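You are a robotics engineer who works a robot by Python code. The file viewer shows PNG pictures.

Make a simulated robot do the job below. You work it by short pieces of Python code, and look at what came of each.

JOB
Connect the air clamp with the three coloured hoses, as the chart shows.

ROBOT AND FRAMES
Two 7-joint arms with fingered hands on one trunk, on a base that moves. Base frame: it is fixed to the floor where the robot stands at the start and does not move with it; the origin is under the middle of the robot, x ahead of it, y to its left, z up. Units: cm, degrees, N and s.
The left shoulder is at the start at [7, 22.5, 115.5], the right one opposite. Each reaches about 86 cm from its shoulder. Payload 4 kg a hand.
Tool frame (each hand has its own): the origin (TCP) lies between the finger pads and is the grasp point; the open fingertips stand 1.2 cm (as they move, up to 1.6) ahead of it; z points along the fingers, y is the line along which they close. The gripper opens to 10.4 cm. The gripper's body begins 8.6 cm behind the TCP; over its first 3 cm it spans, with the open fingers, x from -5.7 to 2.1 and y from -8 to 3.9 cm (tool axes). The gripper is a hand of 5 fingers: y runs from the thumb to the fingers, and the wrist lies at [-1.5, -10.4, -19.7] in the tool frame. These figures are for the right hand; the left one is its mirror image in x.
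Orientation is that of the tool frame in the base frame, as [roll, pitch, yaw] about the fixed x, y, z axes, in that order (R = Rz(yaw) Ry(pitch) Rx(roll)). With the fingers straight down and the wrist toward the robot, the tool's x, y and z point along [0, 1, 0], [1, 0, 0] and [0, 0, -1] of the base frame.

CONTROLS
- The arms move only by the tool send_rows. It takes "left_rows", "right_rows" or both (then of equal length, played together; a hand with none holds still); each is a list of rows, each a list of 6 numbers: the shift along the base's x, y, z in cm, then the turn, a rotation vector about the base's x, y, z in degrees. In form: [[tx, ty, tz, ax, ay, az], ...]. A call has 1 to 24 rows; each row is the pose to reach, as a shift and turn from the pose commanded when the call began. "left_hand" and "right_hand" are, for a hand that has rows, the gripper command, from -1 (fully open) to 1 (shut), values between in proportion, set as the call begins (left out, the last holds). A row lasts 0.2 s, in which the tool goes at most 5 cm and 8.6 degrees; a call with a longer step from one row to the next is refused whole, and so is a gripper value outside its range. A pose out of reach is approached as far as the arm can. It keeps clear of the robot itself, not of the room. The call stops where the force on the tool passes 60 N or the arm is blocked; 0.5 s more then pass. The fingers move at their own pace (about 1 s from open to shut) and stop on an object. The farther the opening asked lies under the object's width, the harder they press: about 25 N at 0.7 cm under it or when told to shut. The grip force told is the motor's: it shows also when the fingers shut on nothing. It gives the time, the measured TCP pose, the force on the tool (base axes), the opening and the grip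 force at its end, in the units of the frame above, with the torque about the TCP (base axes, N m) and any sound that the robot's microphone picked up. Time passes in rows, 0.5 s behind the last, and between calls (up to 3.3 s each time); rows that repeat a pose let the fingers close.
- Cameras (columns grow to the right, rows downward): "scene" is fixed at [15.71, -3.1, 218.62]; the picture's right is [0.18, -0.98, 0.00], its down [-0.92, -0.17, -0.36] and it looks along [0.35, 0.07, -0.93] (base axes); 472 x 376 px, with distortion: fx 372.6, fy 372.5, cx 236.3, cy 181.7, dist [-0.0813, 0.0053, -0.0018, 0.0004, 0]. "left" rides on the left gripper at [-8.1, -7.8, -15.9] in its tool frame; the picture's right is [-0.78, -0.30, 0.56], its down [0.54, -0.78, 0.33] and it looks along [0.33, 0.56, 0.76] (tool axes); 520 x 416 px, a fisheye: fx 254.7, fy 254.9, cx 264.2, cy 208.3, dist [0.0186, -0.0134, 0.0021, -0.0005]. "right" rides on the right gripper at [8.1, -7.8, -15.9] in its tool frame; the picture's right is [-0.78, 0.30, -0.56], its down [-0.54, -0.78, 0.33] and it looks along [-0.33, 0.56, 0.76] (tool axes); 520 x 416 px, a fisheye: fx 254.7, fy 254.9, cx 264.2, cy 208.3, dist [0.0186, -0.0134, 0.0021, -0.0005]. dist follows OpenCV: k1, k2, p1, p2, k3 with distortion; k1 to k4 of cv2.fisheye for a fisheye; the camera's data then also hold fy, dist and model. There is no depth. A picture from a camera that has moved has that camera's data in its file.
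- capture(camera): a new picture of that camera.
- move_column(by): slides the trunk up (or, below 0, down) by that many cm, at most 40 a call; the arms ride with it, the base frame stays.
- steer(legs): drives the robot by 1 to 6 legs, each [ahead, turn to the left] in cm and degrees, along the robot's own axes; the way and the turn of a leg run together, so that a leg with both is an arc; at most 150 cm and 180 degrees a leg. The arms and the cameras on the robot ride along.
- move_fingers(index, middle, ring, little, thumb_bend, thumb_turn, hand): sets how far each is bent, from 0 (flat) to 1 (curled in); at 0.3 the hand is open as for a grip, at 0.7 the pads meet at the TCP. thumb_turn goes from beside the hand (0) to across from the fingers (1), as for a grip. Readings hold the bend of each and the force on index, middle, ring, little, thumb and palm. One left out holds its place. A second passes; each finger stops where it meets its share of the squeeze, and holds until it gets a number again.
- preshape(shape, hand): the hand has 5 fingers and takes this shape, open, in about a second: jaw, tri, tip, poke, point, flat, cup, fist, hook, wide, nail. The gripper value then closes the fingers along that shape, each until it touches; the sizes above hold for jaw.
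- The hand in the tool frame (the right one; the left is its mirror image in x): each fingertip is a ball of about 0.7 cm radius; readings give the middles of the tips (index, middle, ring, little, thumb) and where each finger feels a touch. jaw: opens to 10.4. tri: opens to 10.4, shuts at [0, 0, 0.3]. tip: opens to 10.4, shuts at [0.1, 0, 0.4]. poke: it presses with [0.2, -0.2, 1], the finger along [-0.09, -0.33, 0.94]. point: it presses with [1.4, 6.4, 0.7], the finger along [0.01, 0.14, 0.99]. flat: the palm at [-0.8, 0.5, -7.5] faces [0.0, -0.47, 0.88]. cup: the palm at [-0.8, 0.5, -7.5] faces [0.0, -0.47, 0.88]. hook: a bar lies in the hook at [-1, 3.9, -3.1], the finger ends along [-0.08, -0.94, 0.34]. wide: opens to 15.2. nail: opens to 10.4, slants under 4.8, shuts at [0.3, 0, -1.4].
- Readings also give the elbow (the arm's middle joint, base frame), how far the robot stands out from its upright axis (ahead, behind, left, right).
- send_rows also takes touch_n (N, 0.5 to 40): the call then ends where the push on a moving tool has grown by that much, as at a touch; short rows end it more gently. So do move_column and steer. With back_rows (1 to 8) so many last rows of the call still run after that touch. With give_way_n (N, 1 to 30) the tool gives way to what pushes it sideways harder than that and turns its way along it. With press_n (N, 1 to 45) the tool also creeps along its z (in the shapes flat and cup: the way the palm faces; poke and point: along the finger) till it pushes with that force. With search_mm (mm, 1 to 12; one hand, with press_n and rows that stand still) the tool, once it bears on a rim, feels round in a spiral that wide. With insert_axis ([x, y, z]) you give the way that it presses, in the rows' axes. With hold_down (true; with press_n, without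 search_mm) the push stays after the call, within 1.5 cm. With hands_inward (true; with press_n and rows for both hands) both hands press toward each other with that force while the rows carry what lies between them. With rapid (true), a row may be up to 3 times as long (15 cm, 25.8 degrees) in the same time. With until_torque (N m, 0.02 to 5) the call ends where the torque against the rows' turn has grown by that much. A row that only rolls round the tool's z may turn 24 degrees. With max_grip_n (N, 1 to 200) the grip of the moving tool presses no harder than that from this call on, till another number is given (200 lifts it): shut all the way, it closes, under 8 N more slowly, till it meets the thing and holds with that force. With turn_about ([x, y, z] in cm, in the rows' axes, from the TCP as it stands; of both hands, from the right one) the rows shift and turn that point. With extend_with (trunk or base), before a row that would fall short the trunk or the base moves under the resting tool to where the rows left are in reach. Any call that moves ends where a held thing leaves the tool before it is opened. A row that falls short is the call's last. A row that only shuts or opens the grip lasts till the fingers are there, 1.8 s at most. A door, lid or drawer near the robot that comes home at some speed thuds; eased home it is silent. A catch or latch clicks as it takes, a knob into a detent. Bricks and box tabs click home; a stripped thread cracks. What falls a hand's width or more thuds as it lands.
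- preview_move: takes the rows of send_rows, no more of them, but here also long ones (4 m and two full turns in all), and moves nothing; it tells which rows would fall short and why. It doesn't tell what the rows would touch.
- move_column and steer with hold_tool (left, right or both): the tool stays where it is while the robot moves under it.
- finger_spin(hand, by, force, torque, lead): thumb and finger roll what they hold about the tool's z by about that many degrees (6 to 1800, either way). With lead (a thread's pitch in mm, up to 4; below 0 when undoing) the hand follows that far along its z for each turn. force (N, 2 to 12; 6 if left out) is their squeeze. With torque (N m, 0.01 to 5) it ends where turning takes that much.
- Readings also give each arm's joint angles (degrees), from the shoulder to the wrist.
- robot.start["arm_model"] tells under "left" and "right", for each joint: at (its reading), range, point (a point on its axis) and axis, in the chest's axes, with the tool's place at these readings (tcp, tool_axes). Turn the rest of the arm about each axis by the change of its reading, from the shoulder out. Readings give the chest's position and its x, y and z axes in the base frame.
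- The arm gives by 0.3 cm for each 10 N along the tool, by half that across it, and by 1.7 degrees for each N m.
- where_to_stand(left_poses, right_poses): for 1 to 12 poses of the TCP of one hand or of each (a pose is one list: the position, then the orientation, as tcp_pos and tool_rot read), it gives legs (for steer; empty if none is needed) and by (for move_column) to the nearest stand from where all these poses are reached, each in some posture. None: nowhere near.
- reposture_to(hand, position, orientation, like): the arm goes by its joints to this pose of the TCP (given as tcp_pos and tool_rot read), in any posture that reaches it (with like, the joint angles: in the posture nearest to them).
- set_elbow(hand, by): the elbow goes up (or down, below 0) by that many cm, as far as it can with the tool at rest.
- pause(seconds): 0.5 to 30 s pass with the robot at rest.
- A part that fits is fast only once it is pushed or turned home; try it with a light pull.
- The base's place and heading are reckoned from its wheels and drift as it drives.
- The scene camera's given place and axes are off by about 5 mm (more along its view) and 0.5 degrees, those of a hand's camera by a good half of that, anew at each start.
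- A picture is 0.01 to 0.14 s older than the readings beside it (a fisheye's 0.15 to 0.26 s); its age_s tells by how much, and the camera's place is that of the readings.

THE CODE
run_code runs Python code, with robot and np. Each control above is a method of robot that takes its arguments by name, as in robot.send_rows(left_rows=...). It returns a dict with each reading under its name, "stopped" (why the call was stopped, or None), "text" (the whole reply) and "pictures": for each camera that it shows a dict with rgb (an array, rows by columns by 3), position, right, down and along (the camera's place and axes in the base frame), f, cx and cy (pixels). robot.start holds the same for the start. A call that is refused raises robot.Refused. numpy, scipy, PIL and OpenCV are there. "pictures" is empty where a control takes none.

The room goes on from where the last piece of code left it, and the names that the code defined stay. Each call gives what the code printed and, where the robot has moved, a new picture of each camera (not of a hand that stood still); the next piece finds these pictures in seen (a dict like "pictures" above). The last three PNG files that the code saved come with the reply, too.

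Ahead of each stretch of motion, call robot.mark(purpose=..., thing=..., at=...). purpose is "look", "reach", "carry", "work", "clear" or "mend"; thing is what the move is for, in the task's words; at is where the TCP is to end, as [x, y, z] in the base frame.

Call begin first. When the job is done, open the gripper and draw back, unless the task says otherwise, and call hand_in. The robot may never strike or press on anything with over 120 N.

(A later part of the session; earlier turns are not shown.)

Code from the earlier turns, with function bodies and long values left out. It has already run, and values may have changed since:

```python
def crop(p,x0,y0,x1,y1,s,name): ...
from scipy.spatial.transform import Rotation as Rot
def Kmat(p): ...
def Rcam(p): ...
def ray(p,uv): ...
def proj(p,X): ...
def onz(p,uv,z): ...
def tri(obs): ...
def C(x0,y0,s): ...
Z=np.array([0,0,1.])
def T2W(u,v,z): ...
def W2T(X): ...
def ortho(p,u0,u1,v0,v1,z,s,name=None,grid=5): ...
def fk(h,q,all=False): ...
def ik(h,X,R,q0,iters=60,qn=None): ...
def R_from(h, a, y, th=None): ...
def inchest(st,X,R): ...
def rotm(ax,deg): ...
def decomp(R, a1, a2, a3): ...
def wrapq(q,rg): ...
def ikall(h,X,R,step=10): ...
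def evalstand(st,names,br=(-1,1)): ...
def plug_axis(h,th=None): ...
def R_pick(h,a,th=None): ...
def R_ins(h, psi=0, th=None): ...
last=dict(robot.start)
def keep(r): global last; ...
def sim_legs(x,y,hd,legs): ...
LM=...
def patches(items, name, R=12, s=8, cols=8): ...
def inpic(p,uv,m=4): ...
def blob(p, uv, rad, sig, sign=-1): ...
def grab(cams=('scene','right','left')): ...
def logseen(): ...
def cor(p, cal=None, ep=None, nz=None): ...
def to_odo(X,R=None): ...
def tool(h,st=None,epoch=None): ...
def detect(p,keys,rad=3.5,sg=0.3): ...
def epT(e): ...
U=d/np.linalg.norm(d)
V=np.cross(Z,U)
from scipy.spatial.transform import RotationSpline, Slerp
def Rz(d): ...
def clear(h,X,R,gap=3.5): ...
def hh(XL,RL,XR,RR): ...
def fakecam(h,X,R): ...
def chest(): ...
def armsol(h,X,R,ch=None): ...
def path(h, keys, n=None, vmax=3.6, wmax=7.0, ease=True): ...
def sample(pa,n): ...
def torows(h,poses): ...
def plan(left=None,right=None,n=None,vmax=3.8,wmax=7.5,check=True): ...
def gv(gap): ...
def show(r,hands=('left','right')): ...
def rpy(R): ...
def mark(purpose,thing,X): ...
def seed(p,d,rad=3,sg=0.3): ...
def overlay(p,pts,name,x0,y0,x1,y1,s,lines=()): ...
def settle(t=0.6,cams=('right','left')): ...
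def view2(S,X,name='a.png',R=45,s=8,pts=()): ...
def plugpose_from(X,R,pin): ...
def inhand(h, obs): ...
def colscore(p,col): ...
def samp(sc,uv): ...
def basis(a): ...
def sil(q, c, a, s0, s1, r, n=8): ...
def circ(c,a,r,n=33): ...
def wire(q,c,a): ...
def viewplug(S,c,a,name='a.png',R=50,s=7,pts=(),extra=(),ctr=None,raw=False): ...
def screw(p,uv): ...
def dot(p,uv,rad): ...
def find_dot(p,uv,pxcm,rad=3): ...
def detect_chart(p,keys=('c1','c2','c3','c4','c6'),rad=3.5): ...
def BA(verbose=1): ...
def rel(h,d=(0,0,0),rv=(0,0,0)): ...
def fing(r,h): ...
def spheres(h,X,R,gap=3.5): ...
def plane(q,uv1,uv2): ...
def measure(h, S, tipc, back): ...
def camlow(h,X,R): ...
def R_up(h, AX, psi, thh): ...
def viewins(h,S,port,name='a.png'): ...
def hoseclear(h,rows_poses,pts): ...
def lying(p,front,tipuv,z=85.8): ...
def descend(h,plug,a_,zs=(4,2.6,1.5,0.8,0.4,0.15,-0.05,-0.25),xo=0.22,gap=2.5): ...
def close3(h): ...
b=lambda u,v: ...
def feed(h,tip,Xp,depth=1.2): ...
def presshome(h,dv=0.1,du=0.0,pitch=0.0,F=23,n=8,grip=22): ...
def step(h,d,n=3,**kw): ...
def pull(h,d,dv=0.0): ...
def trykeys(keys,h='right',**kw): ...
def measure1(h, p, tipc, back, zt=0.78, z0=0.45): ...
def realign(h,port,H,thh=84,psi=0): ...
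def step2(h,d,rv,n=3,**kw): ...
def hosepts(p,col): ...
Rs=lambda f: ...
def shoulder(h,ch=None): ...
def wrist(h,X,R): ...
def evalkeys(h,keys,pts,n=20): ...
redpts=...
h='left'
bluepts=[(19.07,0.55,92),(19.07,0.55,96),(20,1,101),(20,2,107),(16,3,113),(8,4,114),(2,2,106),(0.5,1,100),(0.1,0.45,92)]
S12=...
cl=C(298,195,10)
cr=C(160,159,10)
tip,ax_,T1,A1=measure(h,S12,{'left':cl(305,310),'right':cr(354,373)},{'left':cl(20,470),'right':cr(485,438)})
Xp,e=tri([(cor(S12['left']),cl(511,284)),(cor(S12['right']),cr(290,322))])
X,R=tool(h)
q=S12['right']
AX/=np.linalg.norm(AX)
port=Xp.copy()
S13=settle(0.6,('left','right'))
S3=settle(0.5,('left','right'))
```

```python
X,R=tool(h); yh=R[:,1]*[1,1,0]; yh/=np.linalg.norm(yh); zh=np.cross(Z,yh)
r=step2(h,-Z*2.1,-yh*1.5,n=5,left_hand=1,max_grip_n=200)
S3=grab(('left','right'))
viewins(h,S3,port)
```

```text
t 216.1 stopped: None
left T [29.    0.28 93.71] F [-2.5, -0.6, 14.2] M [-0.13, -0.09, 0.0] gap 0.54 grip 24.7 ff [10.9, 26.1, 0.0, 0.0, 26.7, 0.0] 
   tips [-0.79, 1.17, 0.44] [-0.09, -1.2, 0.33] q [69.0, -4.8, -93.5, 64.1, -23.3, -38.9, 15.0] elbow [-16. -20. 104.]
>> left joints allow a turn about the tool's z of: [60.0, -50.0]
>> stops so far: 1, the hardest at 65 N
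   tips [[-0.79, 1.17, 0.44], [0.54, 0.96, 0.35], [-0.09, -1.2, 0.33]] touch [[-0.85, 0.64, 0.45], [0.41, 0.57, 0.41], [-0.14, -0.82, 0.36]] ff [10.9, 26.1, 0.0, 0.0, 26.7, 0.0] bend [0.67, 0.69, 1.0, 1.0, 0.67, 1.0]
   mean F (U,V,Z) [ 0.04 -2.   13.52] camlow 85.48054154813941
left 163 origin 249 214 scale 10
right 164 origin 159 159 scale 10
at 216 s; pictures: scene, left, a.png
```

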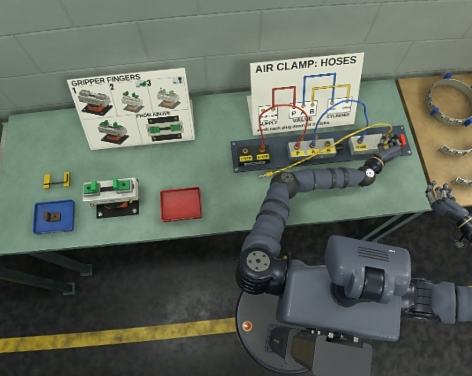

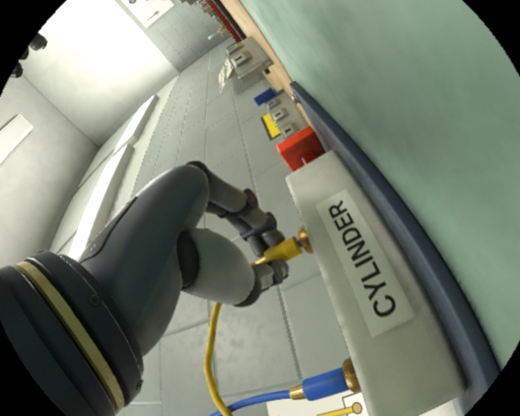

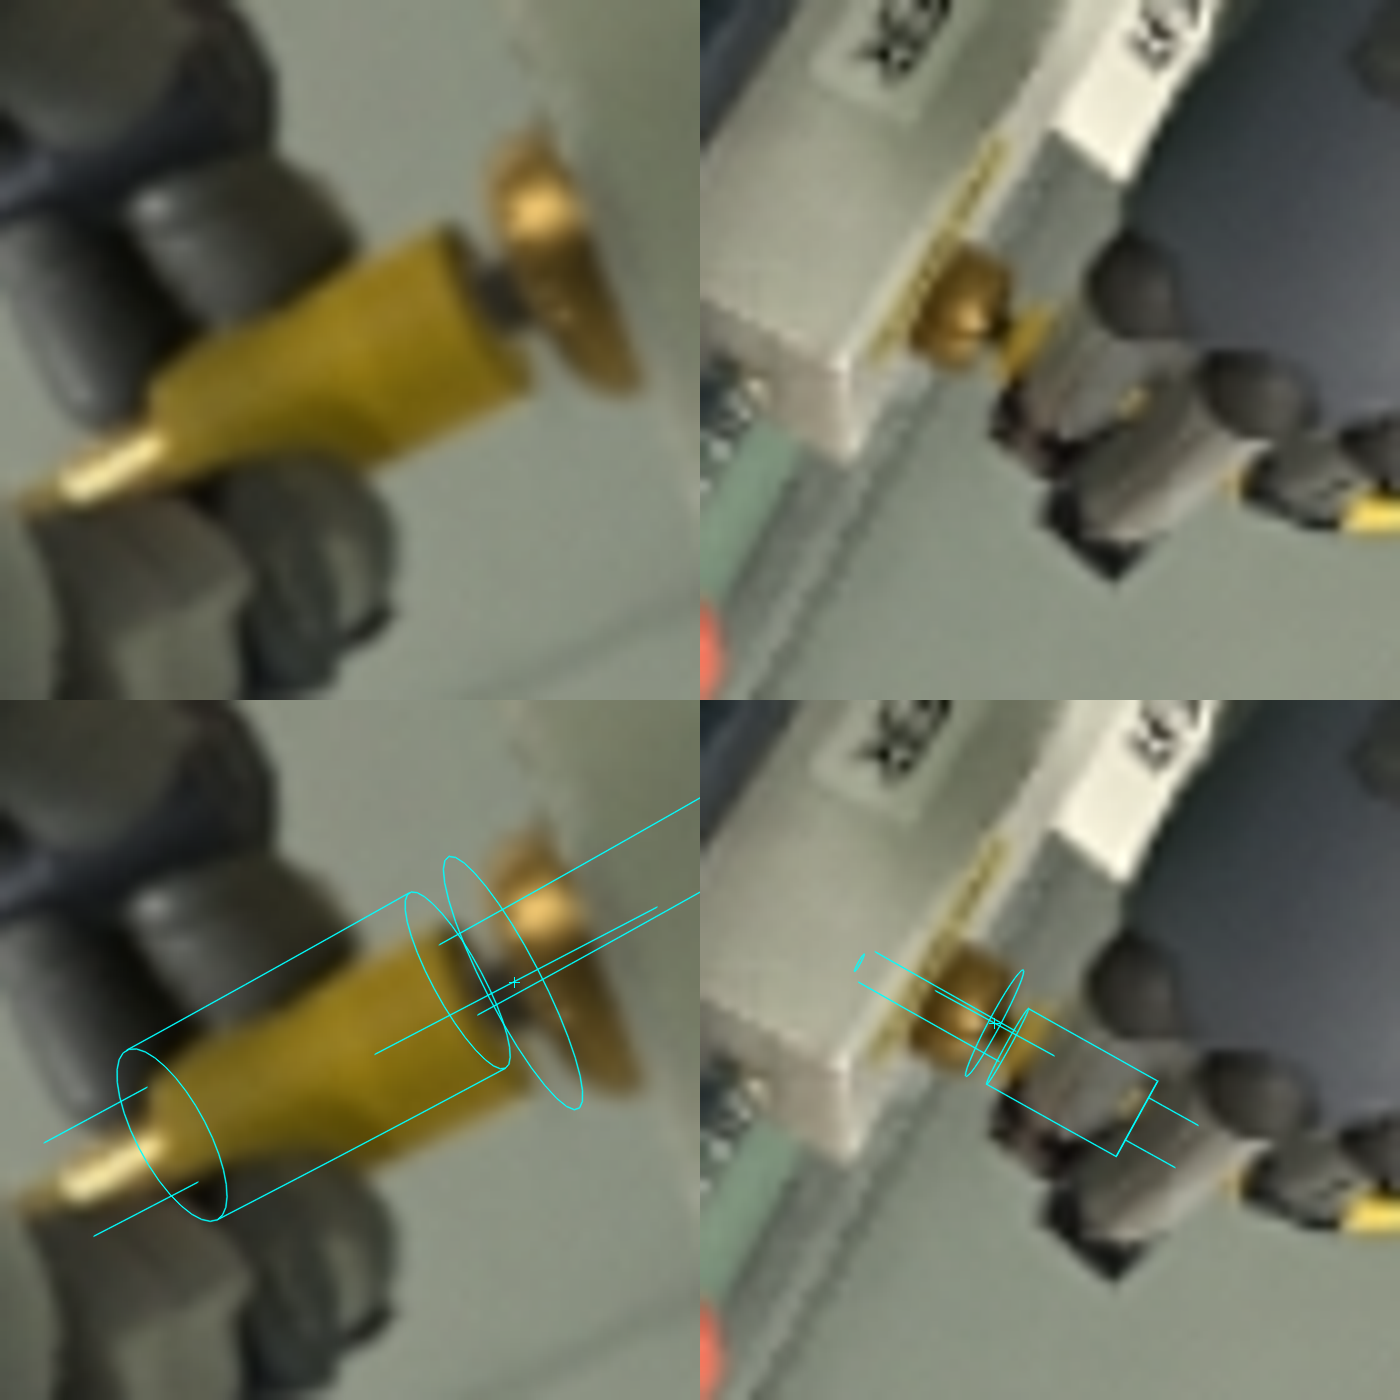

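```python
r=step2(h,-Z*0.85-zh*0.05,-yh*1.0,n=4)
S3=grab(('left','right'))
viewplug(S3,port+Z*1.3,-Z,R=35,s=10,raw=True,ctr=port+Z*1.5,pts=[port])
```

```text
t 217.4 stopped: None
left T [28.95  0.14 93.33] F [0.0, -0.6, 19.0] M [-0.1, -0.16, -0.02] gap 0.54 grip 24.8 ff [10.5, 29.8, 0.1, 0.1, 26.2, 0.0] 
   tips [-0.79, 1.17, 0.44] [-0.09, -1.2, 0.33] q [68.8, -4.9, -93.3, 63.8, -22.5, -38.7, 14.7] elbow [-15. -20. 103.]
>> left joints allow a turn about the tool's z of: [60.0, -50.0]
>> heard: snap
>> stops so far: 1, the hardest at 65 N
   tips [[-0.79, 1.17, 0.44], [0.69, 0.93, 0.3], [-0.09, -1.2, 0.33]] touch [[-0.8, 0.6, 0.55], [0.4, 0.6, 0.44], [-0.09, -0.85, 0.41]] ff [10.5, 29.8, 0.1, 0.1, 26.2, 0.0] bend [0.67, 0.69, 1.0, 1.0, 0.67, 1.0]
   mean F (U,V,Z) [ 1.33  0.26 19.16] camlow 85.31893904707539
left 165 origin 244 218 scale 10
right 166 origin 160 159 scale 10
at 217 s; pictures: scene, left, a.png
```

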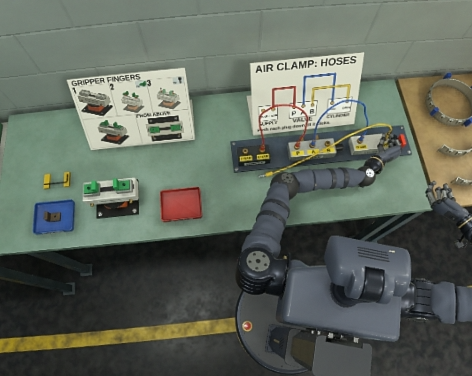

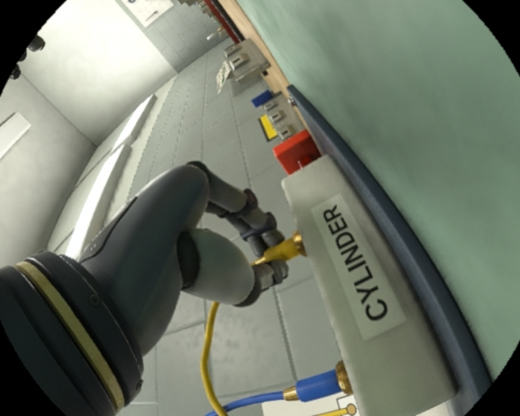

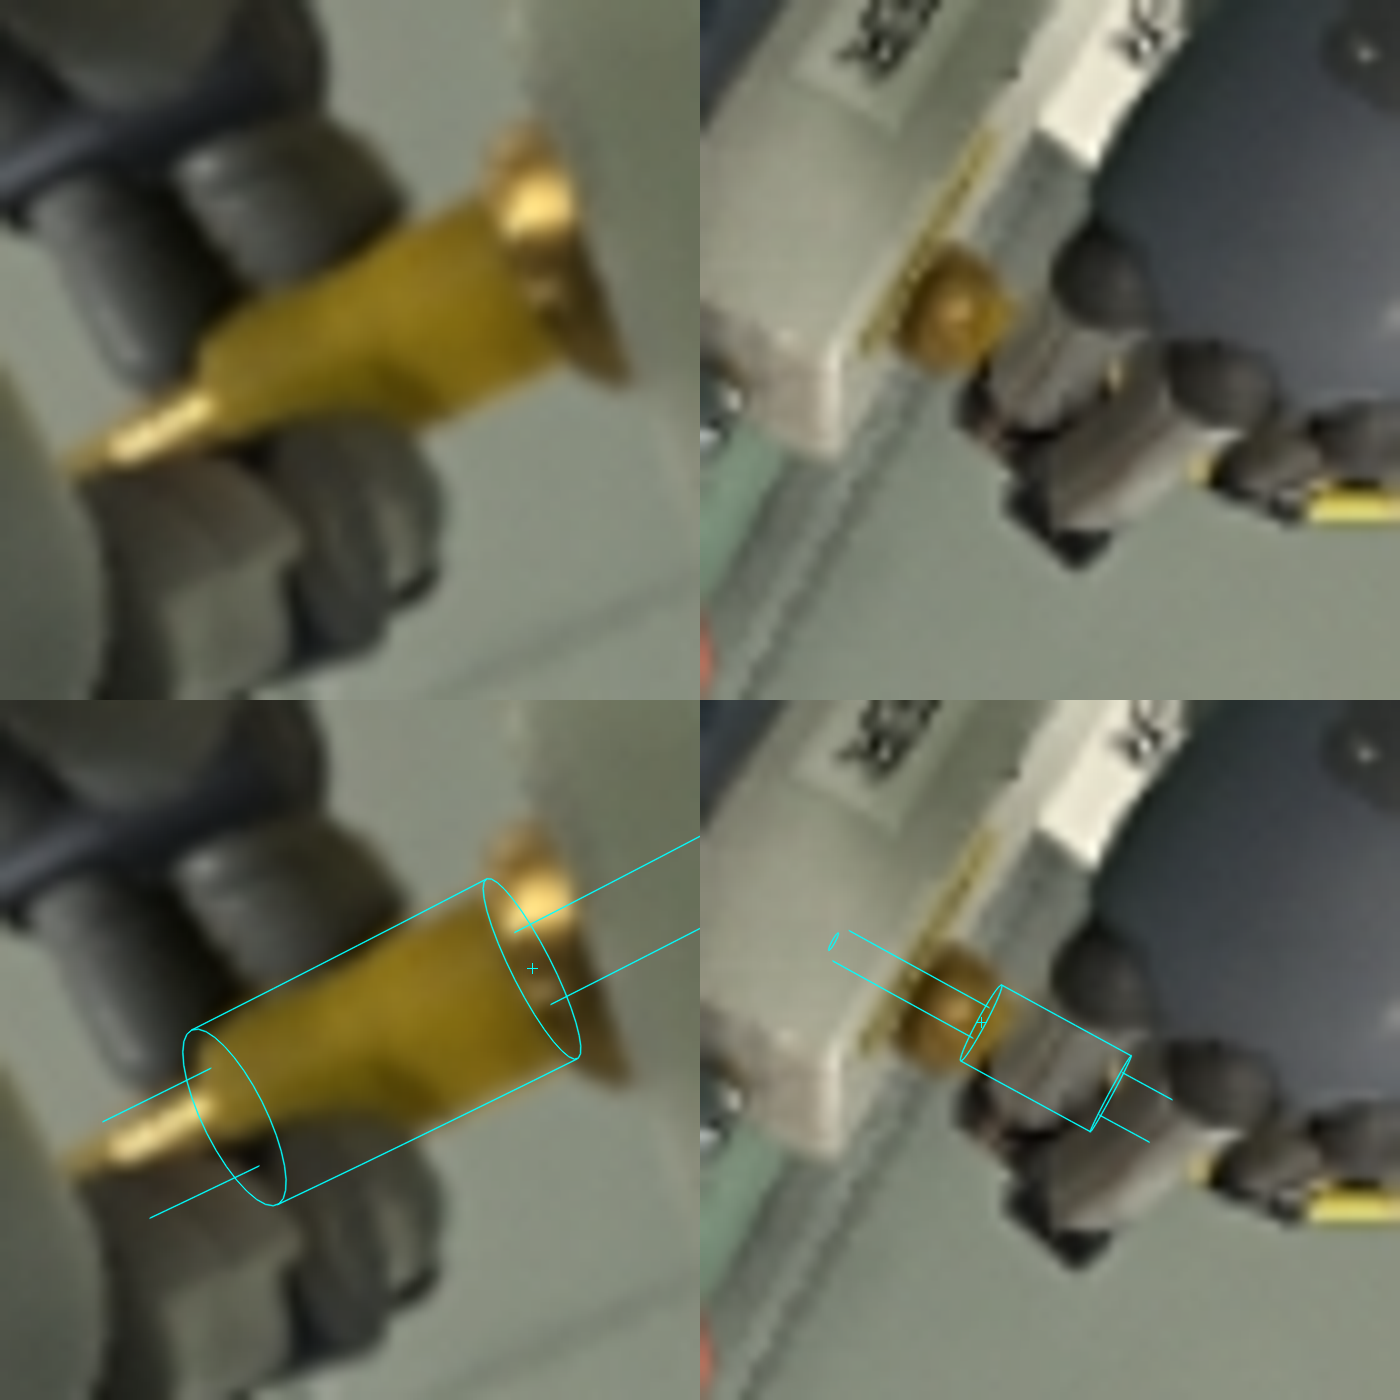

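```python
X,R=tool(h); mark('work','yellow hose plug in OPEN: light pull',X+Z*0.5)
r=pull(h,1.72,0.0)
S3=grab(('left','right'))
viewplug(S3,port+Z*1.3,-Z,R=35,s=10,raw=True,ctr=port+Z*1.5,pts=[port])
```

```text
t 218.9 stopped: None
left T [28.96  0.28 93.55] F [-1.6, -1.5, -3.9] M [-0.01, 0.0, -0.03] gap 0.53 grip 24.7 ff [13.0, 17.4, 0.0, 0.1, 24.9, 0.1] 
   tips [-0.79, 1.17, 0.44] [-0.27, -1.18, 0.21] q [69.9, -4.3, -93.4, 65.4, -19.0, -39.2, 12.7] elbow [-16. -20. 104.]
>> left joints allow a turn about the tool's z of: [60.0, -50.0]
>> stops so far: 1, the hardest at 65 N
   tips [[-0.79, 1.17, 0.44], [0.55, 0.94, 0.24], [-0.27, -1.18, 0.21]] touch [[-0.81, 0.66, 0.5], [0.27, 0.57, 0.53], [-0.2, -0.67, 0.45]] ff [13.0, 17.4, 0.0, 0.1, 24.9, 0.1] bend [0.67, 0.69, 1.0, 1.0, 0.67, 1.0]
   mean F (U,V,Z) [ 1.14 -2.34 -4.2 ]
left 167 origin 245 215 scale 10
right 168 origin 161 159 scale 10
at 219 s; pictures: scene, a.png
```

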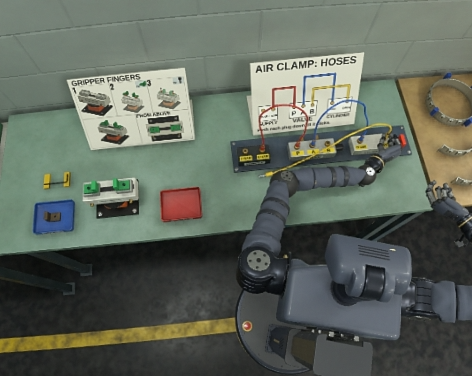

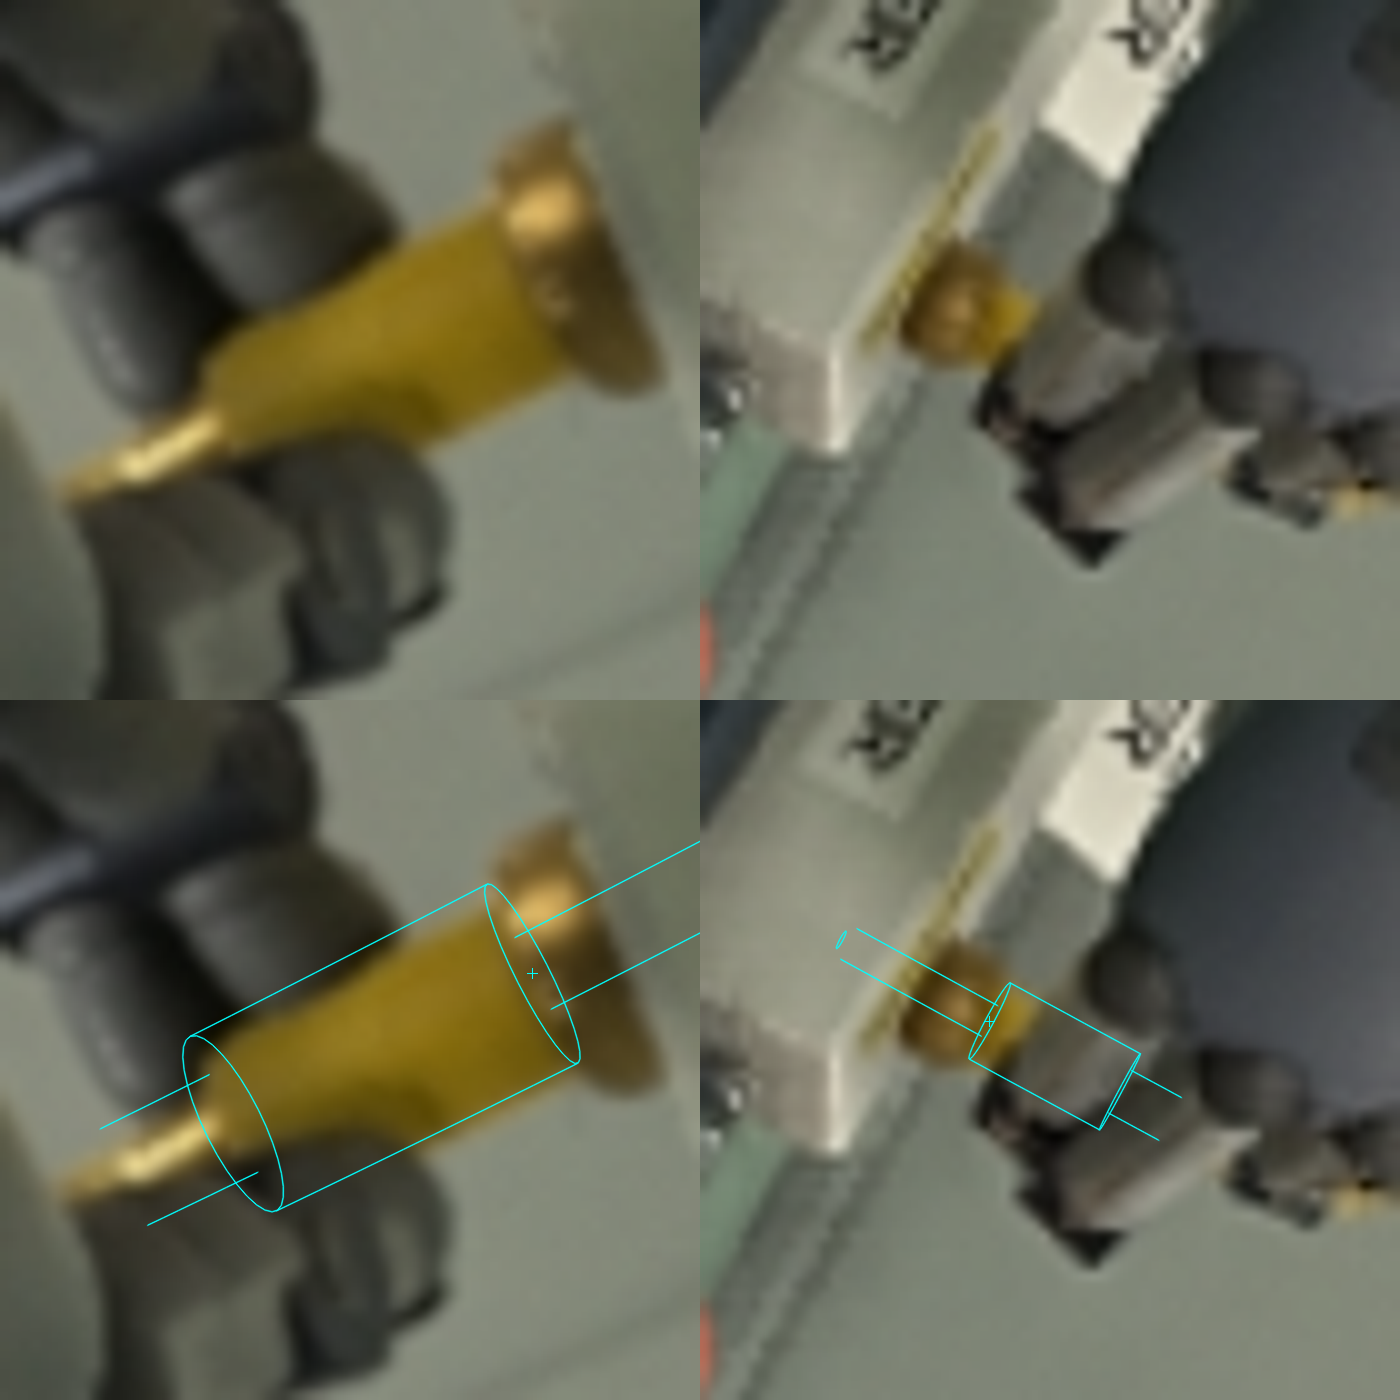

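```python
S14=grab(('scene',))
view2(S14,T2W(-20,-9,85.8),R=30,s=14)
ortho(cor(S14['scene']),-40,50,-30,15,85.8,14,'b.png')
```

```text
scene 169 origin 232 146 scale 14
at 219 s; pictures: a.png, b.png
```

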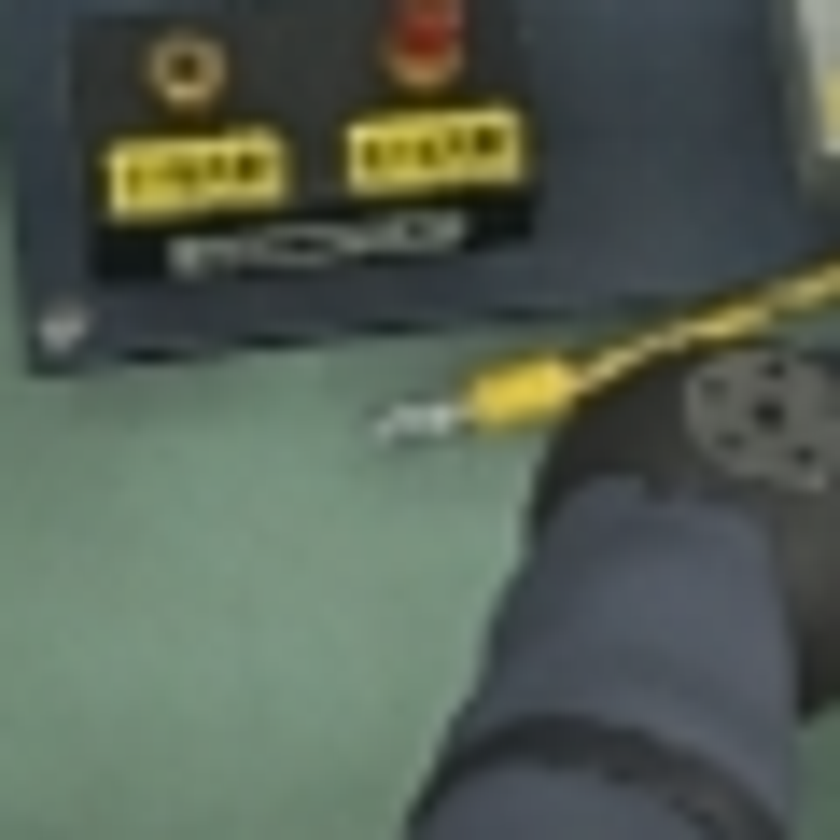

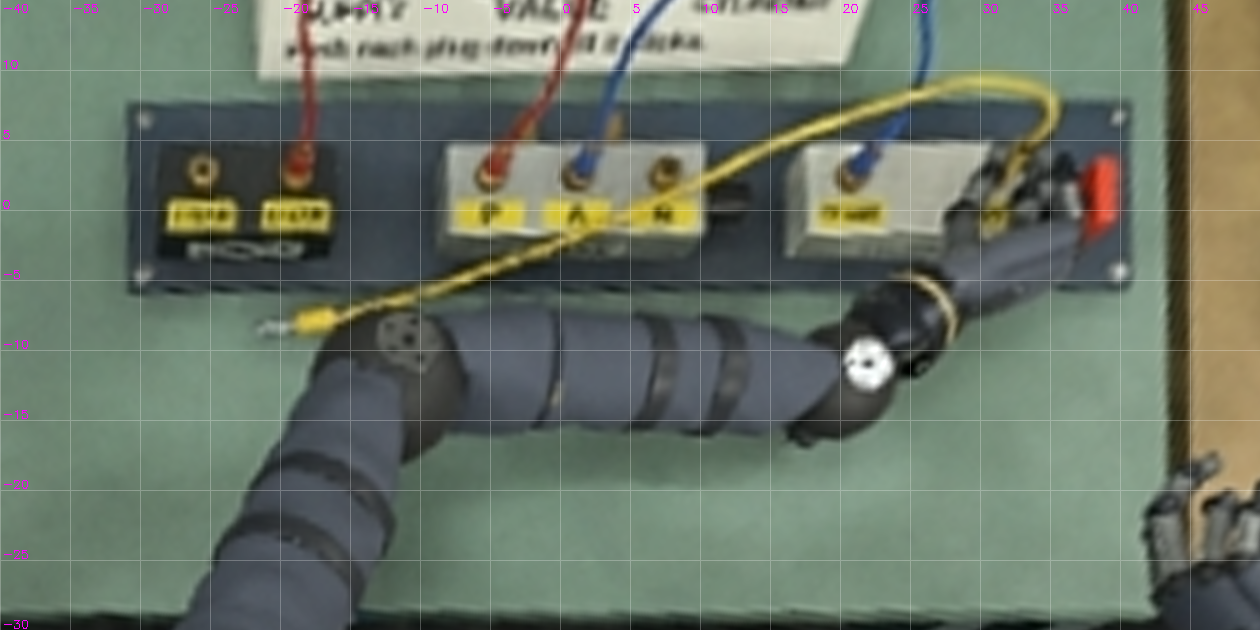

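```python
cs=C(232,146,14)
py,ay=lying(S14['scene'],cs(470,405),cs(372,428))
ay=-U*0.985-V*0.17; ay/=np.linalg.norm(ay)
Rg=R_pick('right',ay,85); Xh=py-Rg@np.array([0.8,0,0.42])-V*1.3+Z*5.2
yelpts=[(29,0.6,92),(29,0.6,97),(26,0.8,102),(20,0.2,102.5),(12,-1,98),(5,-2.8,93),(-2,-4.5,88.5),(-9,-6.3,86),(-15,-7.5,85.8)]
def lkeys():
    X,R=tool('left')
    return [(X-zh*3.0+Z*0.6,R),(T2W(20,-9,98),R_ins('left',28,80)),(T2W(0,-11,101),R_ins('left',45,75)),(T2W(-20,-10,102),R_ins('left',42,75)),(T2W(-38,-9,101),R_ins('left',28,78))]
kl=lkeys()
X,R=tool('right'); sl=Slerp([0,1],Rot.from_matrix([R,Rg])); Rs=lambda f:sl(f).as_matrix()
kr=[(T2W(28,-20,101),Rs(0.25)),(T2W(10,-16,100),Rs(0.62)),(T2W(-7,-12,96.5),Rs(0.93)),(Xh,Rg)]
rows=plan(left=kl,right=kr,n=22); print(robot.preview_move(**rows)['text'])
pl_=sample(path('left',kl,vmax=3.8,wmax=7.5),22); pr_=sample(path('right',kr,vmax=3.8,wmax=7.5),22)
print([round(float(hh(*a,*b)),1) for a,b in zip(pl_,pr_)])
for hh_,ps_ in (('left',pl_),('right',pr_)):
    print(hh_,'wd',min(round(float(np.linalg.norm(wrist(hh_,*p)-shoulder(hh_))),1) for p in ps_),'yel',hoseclear(hh_,ps_,yelpts),'blue',hoseclear(hh_,ps_,bluepts).min(),'red',hoseclear(hh_,ps_,redpts).min())
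    print(max(np.linalg.norm(np.diff(np.array([[0]*6]+rows[hh_+'_rows'])[:,:3],axis=0),axis=1)))
```

```text
nipple 2.79 centre [-17.66  -7.91  85.8 ] dir [-0.99 -0.14]
left clear {'table': (1.2, 14), 'cyl': (1.7, 0), 'tray': (5.9, 14), 'fix': (5.2, 13)}
right clear {'valve': (5.0, 6), 'supply': (2.1, 1), 'table': (5.1, 1), 'plate': (4.1, 1)}
n 22 hand-hand 3.4
right hand would fall short: row 13, 14, 15, 16, 17, 18, 19, 20, 21, 22 (row 13: joint 1, 2 at its end (1 is at the shoulder); short by 2.0 cm and 3.0 degrees; the last pose is in reach with the trunk moved by -20.0 cm; with extend_with the robot looks for a place from which the rows are in reach)
left fingertips at the last pose, as now bent (base frame): [[63.4, 12.2, 100.5], [63.6, 12.4, 101.8], [57.7, 14.8, 105.1], [57.4, 15.1, 106.4], [63.8, 14.5, 101.1]]
right fingertips at the last pose, as now bent (base frame): [[70.9, -5.0, 91.0], [71.8, -6.6, 90.8], [70.3, -9.8, 96.6], [70.7, -10.8, 97.2], [67.5, -7.8, 91.0]]
[11.0, 7.7, 5.8, 4.3, 4.0, 4.1, 3.4, 3.5, 4.2, 5.2, 5.9, 6.6, 7.3, 8.2, 9.2, 10.1, 11.3, 12.3, 12.2, 12.2, 12.3, 12.4]
left wd 30.6 yel [ 1.8  3.8  6.3  7.   6.7  6.7  6.9  7.6  8.6 10.  11.6 13.1 14.1 14.8 14.8 15.  15.9 17.3 19.2 21.5 23.3 24.3] blue 5.2 red 8.5
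3.5833384455875685
right wd 24.9 yel [23.2 21.9 20.4 19.1 18.  16.9 15.8 14.7 13.7 12.9 12.  11.2 10.6 10.2  9.8  9.5  9.1  8.4  7.4  5.8  4.7  4.4] blue 9.3 red 4.4
3.0490255276109575
at 219 s; pictures: scene
```

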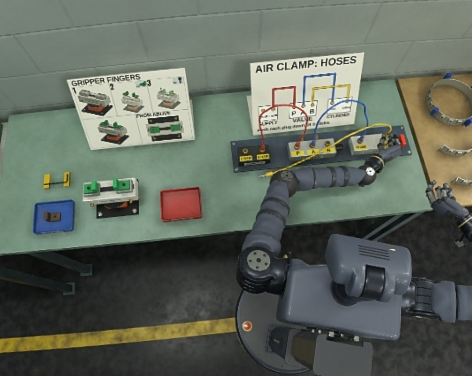

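```python
print(armsol('right',Xh,Rg),armsol('right',Xh-Z*5,Rg))
def both(kl,kr,nl,nr,delay,N=24):
    pl_=sample(path('left',kl,vmax=3.8,wmax=7.5),nl); pl_=pl_+[pl_[-1]]*(N-nl)
    pr_=[tool('right')]*delay+sample(path('right',kr,vmax=3.8,wmax=7.5),nr); pr_=pr_+[pr_[-1]]*(N-len(pr_))
    rows={'left_rows':torows('left',pl_),'right_rows':torows('right',pr_)}
    st=[max(np.linalg.norm(np.diff(np.array([[0]*6]+rows[k])[:,:3],axis=0),axis=1)) for k in rows]
    def mr(ps,h_):
        Rr=Rot.from_matrix([tool(h_)[1]]+[p[1] for p in ps]); return np.degrees((Rr[1:]*Rr[:-1].inv()).magnitude()).max()
    print('steps',np.round(st,1),round(mr(pl_,'left'),1),round(mr(pr_,'right'),1),'hh',round(min(hh(*a,*b) for a,b in zip(pl_,pr_)),1),'wd',round(min(np.linalg.norm(wrist('right',*p)-shoulder('right')) for p in pr_),1),'yel',hoseclear('right',pr_,yelpts).min())
    t=robot.preview_move(**rows)['text'].split('\n')[0]; print('   ',t); return rows,'fall short' not in t
for kr in ([(T2W(30,-14,100),Rs(0.2)),(T2W(12,-10,99),Rs(0.5)),(T2W(-6,-10,96),Rs(0.9)),(Xh,Rg)],
           [(T2W(30,-14,98),Rs(0.1)),(T2W(12,-10,97),Rs(0.3)),(T2W(-6,-10,95),Rs(0.75)),(Xh,Rg)],
           [(T2W(31,-15,99),Rs(0.35)),(T2W(12,-11,98),Rs(0.8)),(T2W(-6,-10,95),Rs(1)),(Xh,Rg)],
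           [(T2W(30,-14,104),Rs(0.3)),(T2W(12,-9,105),Rs(0.7)),(T2W(-6,-9,99),Rs(1)),(Xh,Rg)]):
    both(kl,kr,19,19,5)
```

```text
(16, array([ 82.,  -7., -90.,  88.,  48., -74.,  74.]), array([ 19., -27., 110.]), array([-12., -19., 111.])) (16, array([ 75.,  -7., -91.,  86.,  42., -72.,  73.]), array([ 19., -27., 106.]), array([-12., -19., 106.]))
steps [4.2 3.7] 5.8 7.4 hh 10.7 wd 30.9 yel 4.4
    right hand would fall short: row 16, 17, 18, 19, 20, 21, 22, 23, 24 (row 16: joint 5, 7 at its end (1 is at the shoulder); short by 0.8 cm and 2.0 degrees; the last pose is in reach with the trunk moved by -20.0 cm; with extend_with the robot looks for a place from which the rows are in reach)
steps [4.2 4. ] 5.8 7.9 hh 10.7 wd 31.0 yel 4.4
    right hand would fall short: row 14, 15, 16, 17, 18, 19, 20, 21, 22, 23, 24 (row 14: joint 1, 2 at its end (1 is at the shoulder); short by 0.7 cm and 1.0 degrees; the last pose is in reach with the trunk moved by -20.0 cm; with extend_with the robot looks for a place from which the rows are in reach)
steps [4.2 4.1] 5.8 8.2 hh 10.7 wd 31.9 yel 4.4
    right hand would fall short: row 17, 18, 19, 20, 21, 22, 23, 24 (row 17: joint 5, 7 at its end (1 is at the shoulder); short by 3.4 cm and 4.0 degrees; the last pose is in reach with the trunk moved by -20.0 cm; with extend_with the robot looks for a place from which the rows are in reach)
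steps [4.2 4. ] 5.8 7.9 hh 10.7 wd 31.7 yel 4.4
    right hand would fall short: row 16, 17, 18, 19, 20, 21, 22, 23, 24 (row 16: joint 1, 2 at its end (1 is at the shoulder); short by 1.4 cm and 2.0 degrees; the last pose is in reach with the trunk moved by -20.0 cm; with extend_with the robot looks for a place from which the rows are in reach)
at 219 s; pictures: scene
```

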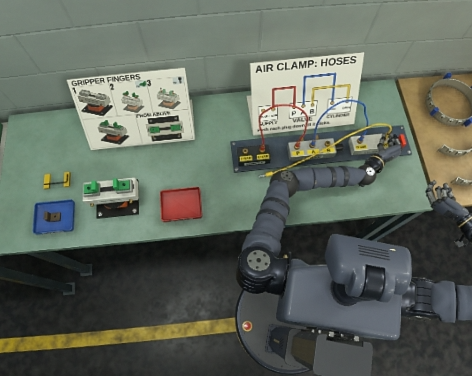

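```python
def pose6(X,R):
    x,r_=to_odo(X,R); return [float(v) for v in x]+[float(v) for v in Rot.from_matrix(r_).as_euler('xyz',degrees=True)]
t=robot.where_to_stand(right_poses=[pose6(Xh,Rg),pose6(Xh-Z*5,Rg)]); print(t['text'])
rng=np.random.default_rng(1); good=[]
pl_=sample(path('left',kl,vmax=3.8,wmax=7.5),19); pl_=pl_+[pl_[-1]]*5
from collections import Counter
cnt=Counter()
for i in range(60):
    p1,t1=rng.uniform(-45,15),rng.uniform(45,80); p2,t2=rng.uniform(-65,10),rng.uniform(15,60); p3,t3=rng.uniform(-80,-40),rng.uniform(-5,20)
    kr=[(T2W(29,rng.uniform(-20,-12),rng.uniform(96,104)),R_ins('right',p1,t1)),(T2W(11,rng.uniform(-18,-10),rng.uniform(95,103)),R_ins('right',p2,t2)),(T2W(-6,rng.uniform(-14,-10),rng.uniform(93,98)),R_ins('right',p3,t3)),(Xh,Rg)]
    pa=path('right',kr,vmax=3.8,wmax=7.5)
    if pa[1][-1]>20.5: continue
    pr_=[tool('right')]*3+sample(pa,21)
    t=robot.preview_move(left_rows=torows('left',pl_),right_rows=torows('right',pr_))['text'].split('\n')[0]
    if 'fall short' not in t: good.append((pa[1][-1],kr,(p1,t1,p2,t2,p3,t3)))
    cnt[t.split('(row')[-1].split(':')[-1].split('at its')[0][:30]]+=1
print(cnt)
for g in sorted(good,key=lambda g:g[0]): print(round(g[0],1),np.round(g[2]),[W2T(k[0]).round().tolist() for k in g[1][:3]])
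```

```text
legs: [[0.0, 45.0], [10.61, 0.0], [0.0, -45.0]]
by: 10.0
Counter({' joint 1, 2 ': 15, ' joint 5, 7 ': 6, 'every row is in reach': 5, ' joint 2, 7 ': 3, " the arm would meet the robot'": 2, ' joint 5, 6, 7 ': 1})
17.8 [-25.  73. -42.  35. -75.   5.] [[29.0, -18.0, 98.0], [11.0, -12.0, 97.0], [-6.0, -12.0, 98.0]]
17.8 [-23.  72. -63.  35. -65.   7.] [[29.0, -19.0, 98.0], [11.0, -14.0, 98.0], [-6.0, -11.0, 96.0]]
17.9 [-34.  74. -42.  44. -66.   0.] [[29.0, -19.0, 97.0], [11.0, -17.0, 96.0], [-6.0, -14.0, 97.0]]
18.1 [-38.  58. -58.  42. -70.   2.] [[29.0, -18.0, 97.0], [11.0, -12.0, 100.0], [-6.0, -12.0, 93.0]]
18.2 [-32.  72. -44.  56. -59.   3.] [[29.0, -19.0, 100.0], [11.0, -15.0, 100.0], [-6.0, -12.0, 93.0]]
at 219 s; pictures: scene
```

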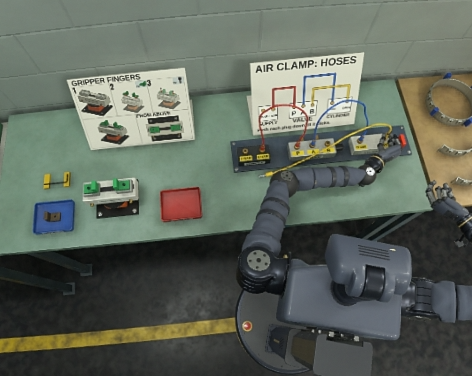

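```python
def mk(p1,t1,p2,t2,p3,t3,z=(97.5,97,95.5),v=(-19,-14.5,-12)):
    return [(T2W(29,v[0],z[0]),R_ins('right',p1,t1)),(T2W(11,v[1],z[1]),R_ins('right',p2,t2)),(T2W(-6,v[2],z[2]),R_ins('right',p3,t3)),(Xh,Rg)]
for a in [(-33,72,-52,42,-68,3),(-28,72,-47,42,-68,3),(-38,72,-57,42,-68,3),(-33,65,-52,35,-68,3),(-33,78,-52,50,-68,10),(-23,72,-42,42,-63,3),(-18,72,-37,42,-63,3)]:
    kr=mk(*a); print(a,round(path('right',kr,vmax=3.8,wmax=7.5)[1][-1],1)); both(kl,kr,19,20,4)
kr=mk(-33,72,-52,42,-68,3)
TR=np.array([5.05,-0.2,0.85]); Ri=R_ins('right',0,84); Xi=LM['B']+Z*1.2-Ri@TR
rest=[(Xh-Z*5.2,Rg),(Xh-Z*2,Rg),(T2W(-8,-12,94),R_ins('right',-55,15)),(T2W(1,-10.5,98),R_ins('right',-30,35)),(T2W(5.5,-6,99.3),R_ins('right',-10,55)),(T2W(6.1,-1.8,99),R_ins('right',0,74)),(Xi,Ri),(Xi-Z*4.5,Ri),(Xi-Z*4-V*4,Ri),(Xi-Z*4-V*4-U*6,Ri),(Xi-Z*4.5-U*6,Ri)]
rr=[tool('right')]+kr+rest; ll=kl+[kl[-1]]*(len(rr)-len(kl))
print(robot.preview_move(left_rows=torows('left',ll),right_rows=torows('right',rr))['text'].split('\n')[0])
```

```text
(-33, 72, -52, 42, -68, 3) 16.7
steps [4.2 3.4] 5.8 6.8 hh 10.7 wd 25.2 yel 4.4
    every row is in reach
(-28, 72, -47, 42, -68, 3) 17.0
steps [4.2 3.5] 5.8 6.9 hh 10.7 wd 25.6 yel 4.4
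    every row is in reach
(-38, 72, -57, 42, -68, 3) 17.0
steps [4.2 3.5] 5.8 6.9 hh 10.7 wd 25.0 yel 4.4
    every row is in reach
(-33, 65, -52, 35, -68, 3) 16.2
steps [4.2 3.3] 5.8 6.6 hh 10.7 wd 25.9 yel 4.4
    every row is in reach
(-33, 78, -52, 50, -68, 10) 16.8
steps [4.2 3.5] 5.8 6.8 hh 10.7 wd 24.9 yel 4.4
    every row is in reach
(-23, 72, -42, 42, -63, 3) 17.0
steps [4.2 3.5] 5.8 6.9 hh 10.7 wd 26.1 yel 4.4
    every row is in reach
(-18, 72, -37, 42, -63, 3) 17.3
steps [4.2 3.6] 5.8 7.1 hh 10.7 wd 26.8 yel 4.4
    right hand would fall short: row 14, 15, 16, 17, 18, 19, 20, 21, 22, 23, 24 (row 14: joint 1, 2 at its end (1 is at the shoulder); short by 1.4 cm and 3.0 degrees; the last pose is in reach with the trunk moved by -20.0 cm; with extend_with the robot looks for a place from which the rows are in reach)
every row is in reach
at 219 s; pictures: scene
```

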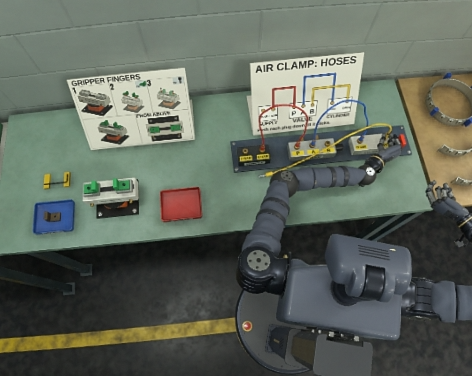

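```python
mark('clear','yellow hose plug in OPEN',kl[-1][0])
r=keep(robot.send_rows(left_rows=[[0]*6],left_hand=gv(3.0))); show(r,['left'])
kl=lkeys(); kr=mk(-33,68,-53,38,-68,3,v=(-18.5,-13.8,-12))
rows,ok=both(kl,kr,20,20,4)
if ok:
    mark('reach','free plug of the yellow hose',Xh-Z*5.2)
    r=keep(robot.send_rows(**rows,right_hand=gv(3.4))); show(r)
    S15=settle(0.6,('right','left','scene'))
    view2({'right':S15['right']},py+ay*1.2,R=60,s=8); crop(S15['left'],0,0,520,416,2,'b.png')
```

```text
t 220.8 stopped: None
left T [28.93  0.29 93.58] F [-0.2, -0.3, 0.5] M [-0.01, -0.01, -0.02] gap 2.84 grip 0.0 ff [0.0, 0.0, 0.1, 0.0, 0.0, 0.0] 
   tips [-1.01, 2.16, 0.42] [-0.02, -2.37, 0.26] q [69.8, -4.4, -93.3, 65.3, -19.3, -39.3, 12.7] elbow [-16. -20. 104.]
>> left joints allow a turn about the tool's z of: [60.0, -50.0]
>> stops so far: 1, the hardest at 65 N
steps [4.  3.4] 5.4 6.6 hh 10.6 wd 26.0 yel 4.4
    every row is in reach
t 227.4 stopped: None
left T [-37.95  -8.83 101.4 ] F [0.2, -0.5, -0.8] M [0.0, 0.0, -0.02] gap 2.85 grip 0.2 ff [0.0, 0.1, 0.0, 0.0, 0.0, 0.1] 
   tips [-1.01, 2.16, 0.42] [-0.05, -2.3, 0.28] q [100.8, 118.1, -111.2, 113.6, -14.7, 50.7, 4.1] elbow [-62. -52. 112.]
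right T [-17.    -9.3   91.54] F [0.1, 0.4, 0.2] M [-0.01, -0.01, 0.05] gap 3.45 grip 0.1 ff [0.1, 0.0, 0.1, 0.0, 0.0, 0.0] 
   tips [0.87, 2.39, 0.36] [-0.08, -2.46, 0.28] q [69.5, -8.1, -77.4, 88.2, 37.6, -83.2, 64.2] elbow [ 17. -29. 104.]
>> left joints allow a turn about the tool's z of: [110.0, -120.0]
>> right joints allow a turn about the tool's z of: [30.0, -110.0]
>> stops so far: 1, the hardest at 65 N
right 170 origin 162 187 scale 8
at 228 s; pictures: scene, right, left, a.png, b.png
```

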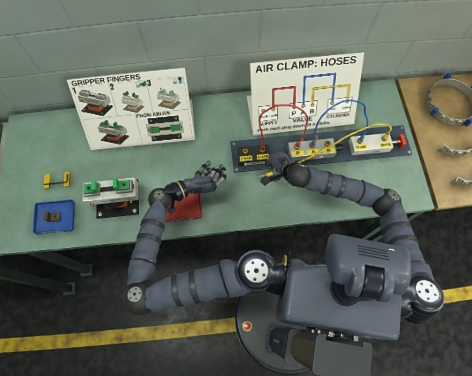

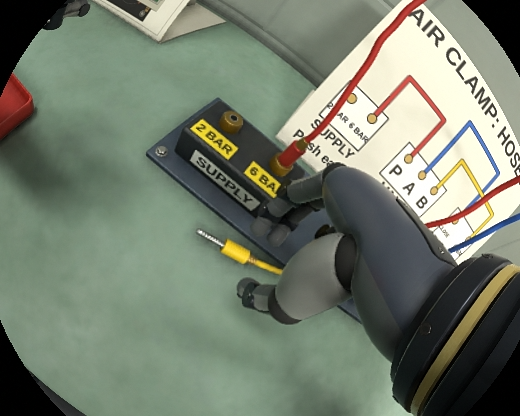

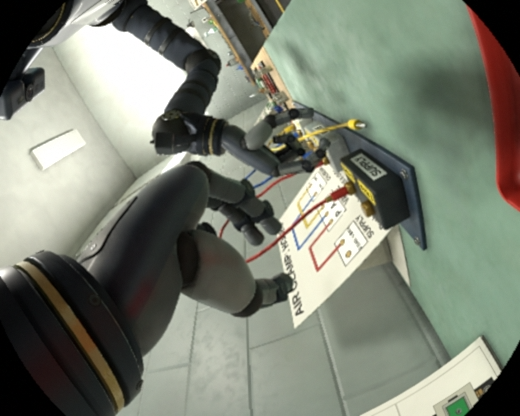

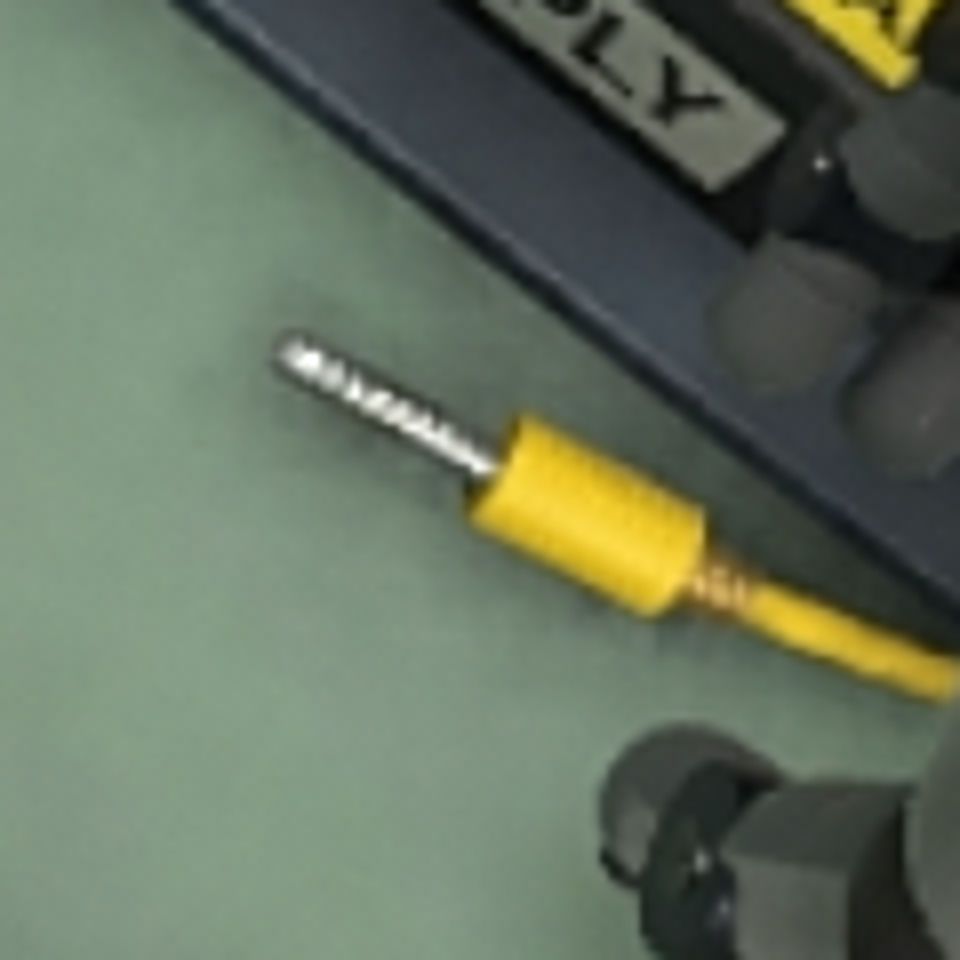

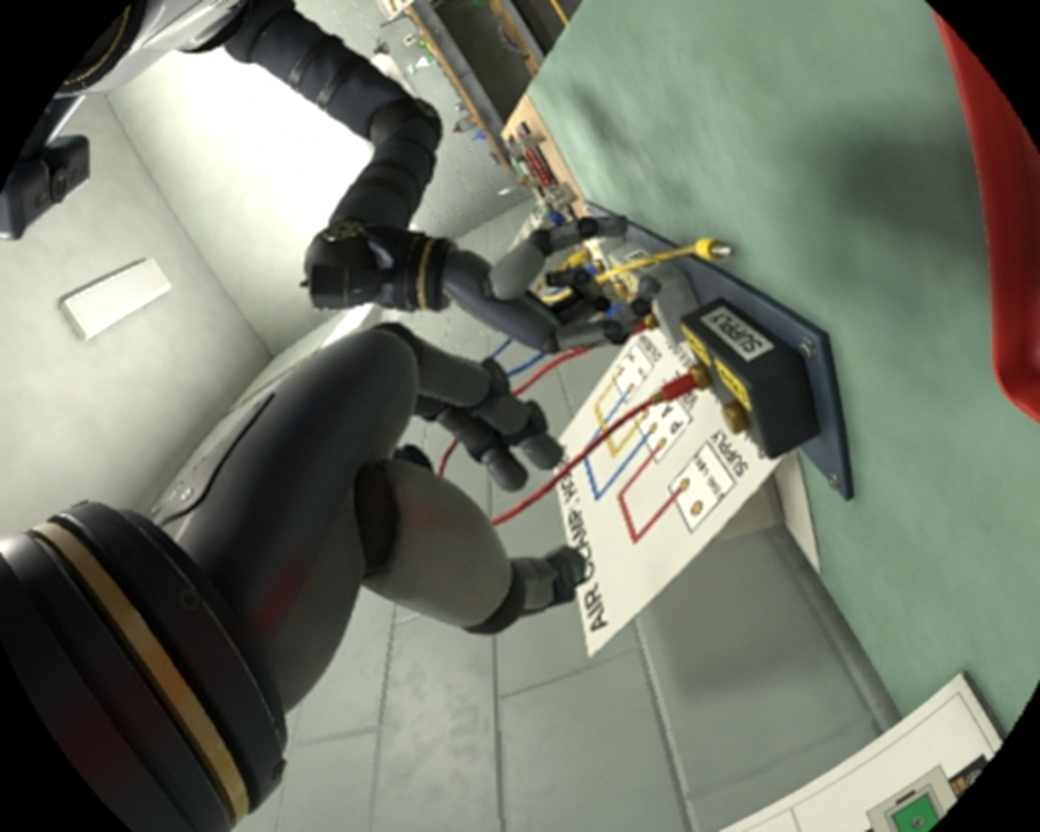

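```python
h='right'; p=S15['right']
it=detect(p,['2bar','sFL'])+detect_chart(p,('c1','c2','c3','c4'))+detect_chart(S15['left'],('c1','c2'))
print([(i[2],(np.array(i[3][0])-i[3][1]).round(1)) for i in it]); BA(1)
cr=C(162,187,8); q=cor(p)
plug,a_=lying(p,cr(495,464),cr(274,343))
print('plate top edge',[W2T(onz(q,cr(*uv),85.85)).round(2) for uv in ((400,178),(600,333),(900,562))])
print('plate bottom',[W2T(onz(q,cr(*uv),85.05)).round(2) for uv in ((400,208),(600,360),(900,592))])
print('block foot',[W2T(onz(q,cr(*uv),85.85)).round(2) for uv in ((450,5),(600,130),(745,247))])
ortho(q,-26,-8,-13,1,85.8,50,'a.png',grid=1)
X,R=tool(h); print(np.array(last['right_fingertips']))
```

```text
[('170 2bar', array([ 1.9, -2.2])), ('170 sFL', array([ 1.5, -2.5])), ('170 c1', array([ 1.7, -0.4])), ('170 c2', array([ 0.7, -0.7])), ('170 c3', array([ 0.5, -0.9])), ('170 c4', array([ 0.8, -0.9])), ('171 c1', array([-0.1,  0.8])), ('171 c2', array([-0.7,  1.4]))]
ep [ 0.54 -0.11 -0.34]
157 right 3 rms 0.32 max 0.50 sFR [ 0.    0.    0.01 -0.06  0.01  0.01]
170 right 6 rms 0.27 max 0.64 c1 [-0.03  0.02  0.02 -0.03 -0.05 -0.03]
171 left 2 rms 0.33 max 0.44 c2 [ 0.02 -0.01 -0.    0.04  0.06 -0.02]
nipple 3.01 centre [-17.56  -7.85  85.8 ] dir [-0.98 -0.18]
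plate top edge [array([-21.84,  -5.89,  85.85]), array([-18.69,  -5.81,  85.85]), array([-13.75,  -5.72,  85.85])]
plate bottom [array([-21.6 ,  -5.78,  85.05]), array([-18.37,  -5.67,  85.05]), array([-13.25,  -5.63,  85.05])]
block foot [array([-22.75,  -3.44,  85.85]), array([-20.21,  -3.45,  85.85]), array([-17.75,  -3.42,  85.85])]
[[ 0.87  2.39  0.36]
 [-0.86  2.44  0.38]
 [-2.57 -0.68 -5.5 ]
 [-3.63 -0.8  -6.2 ]
 [-0.08 -2.46  0.28]]
at 228 s; pictures: a.png
```

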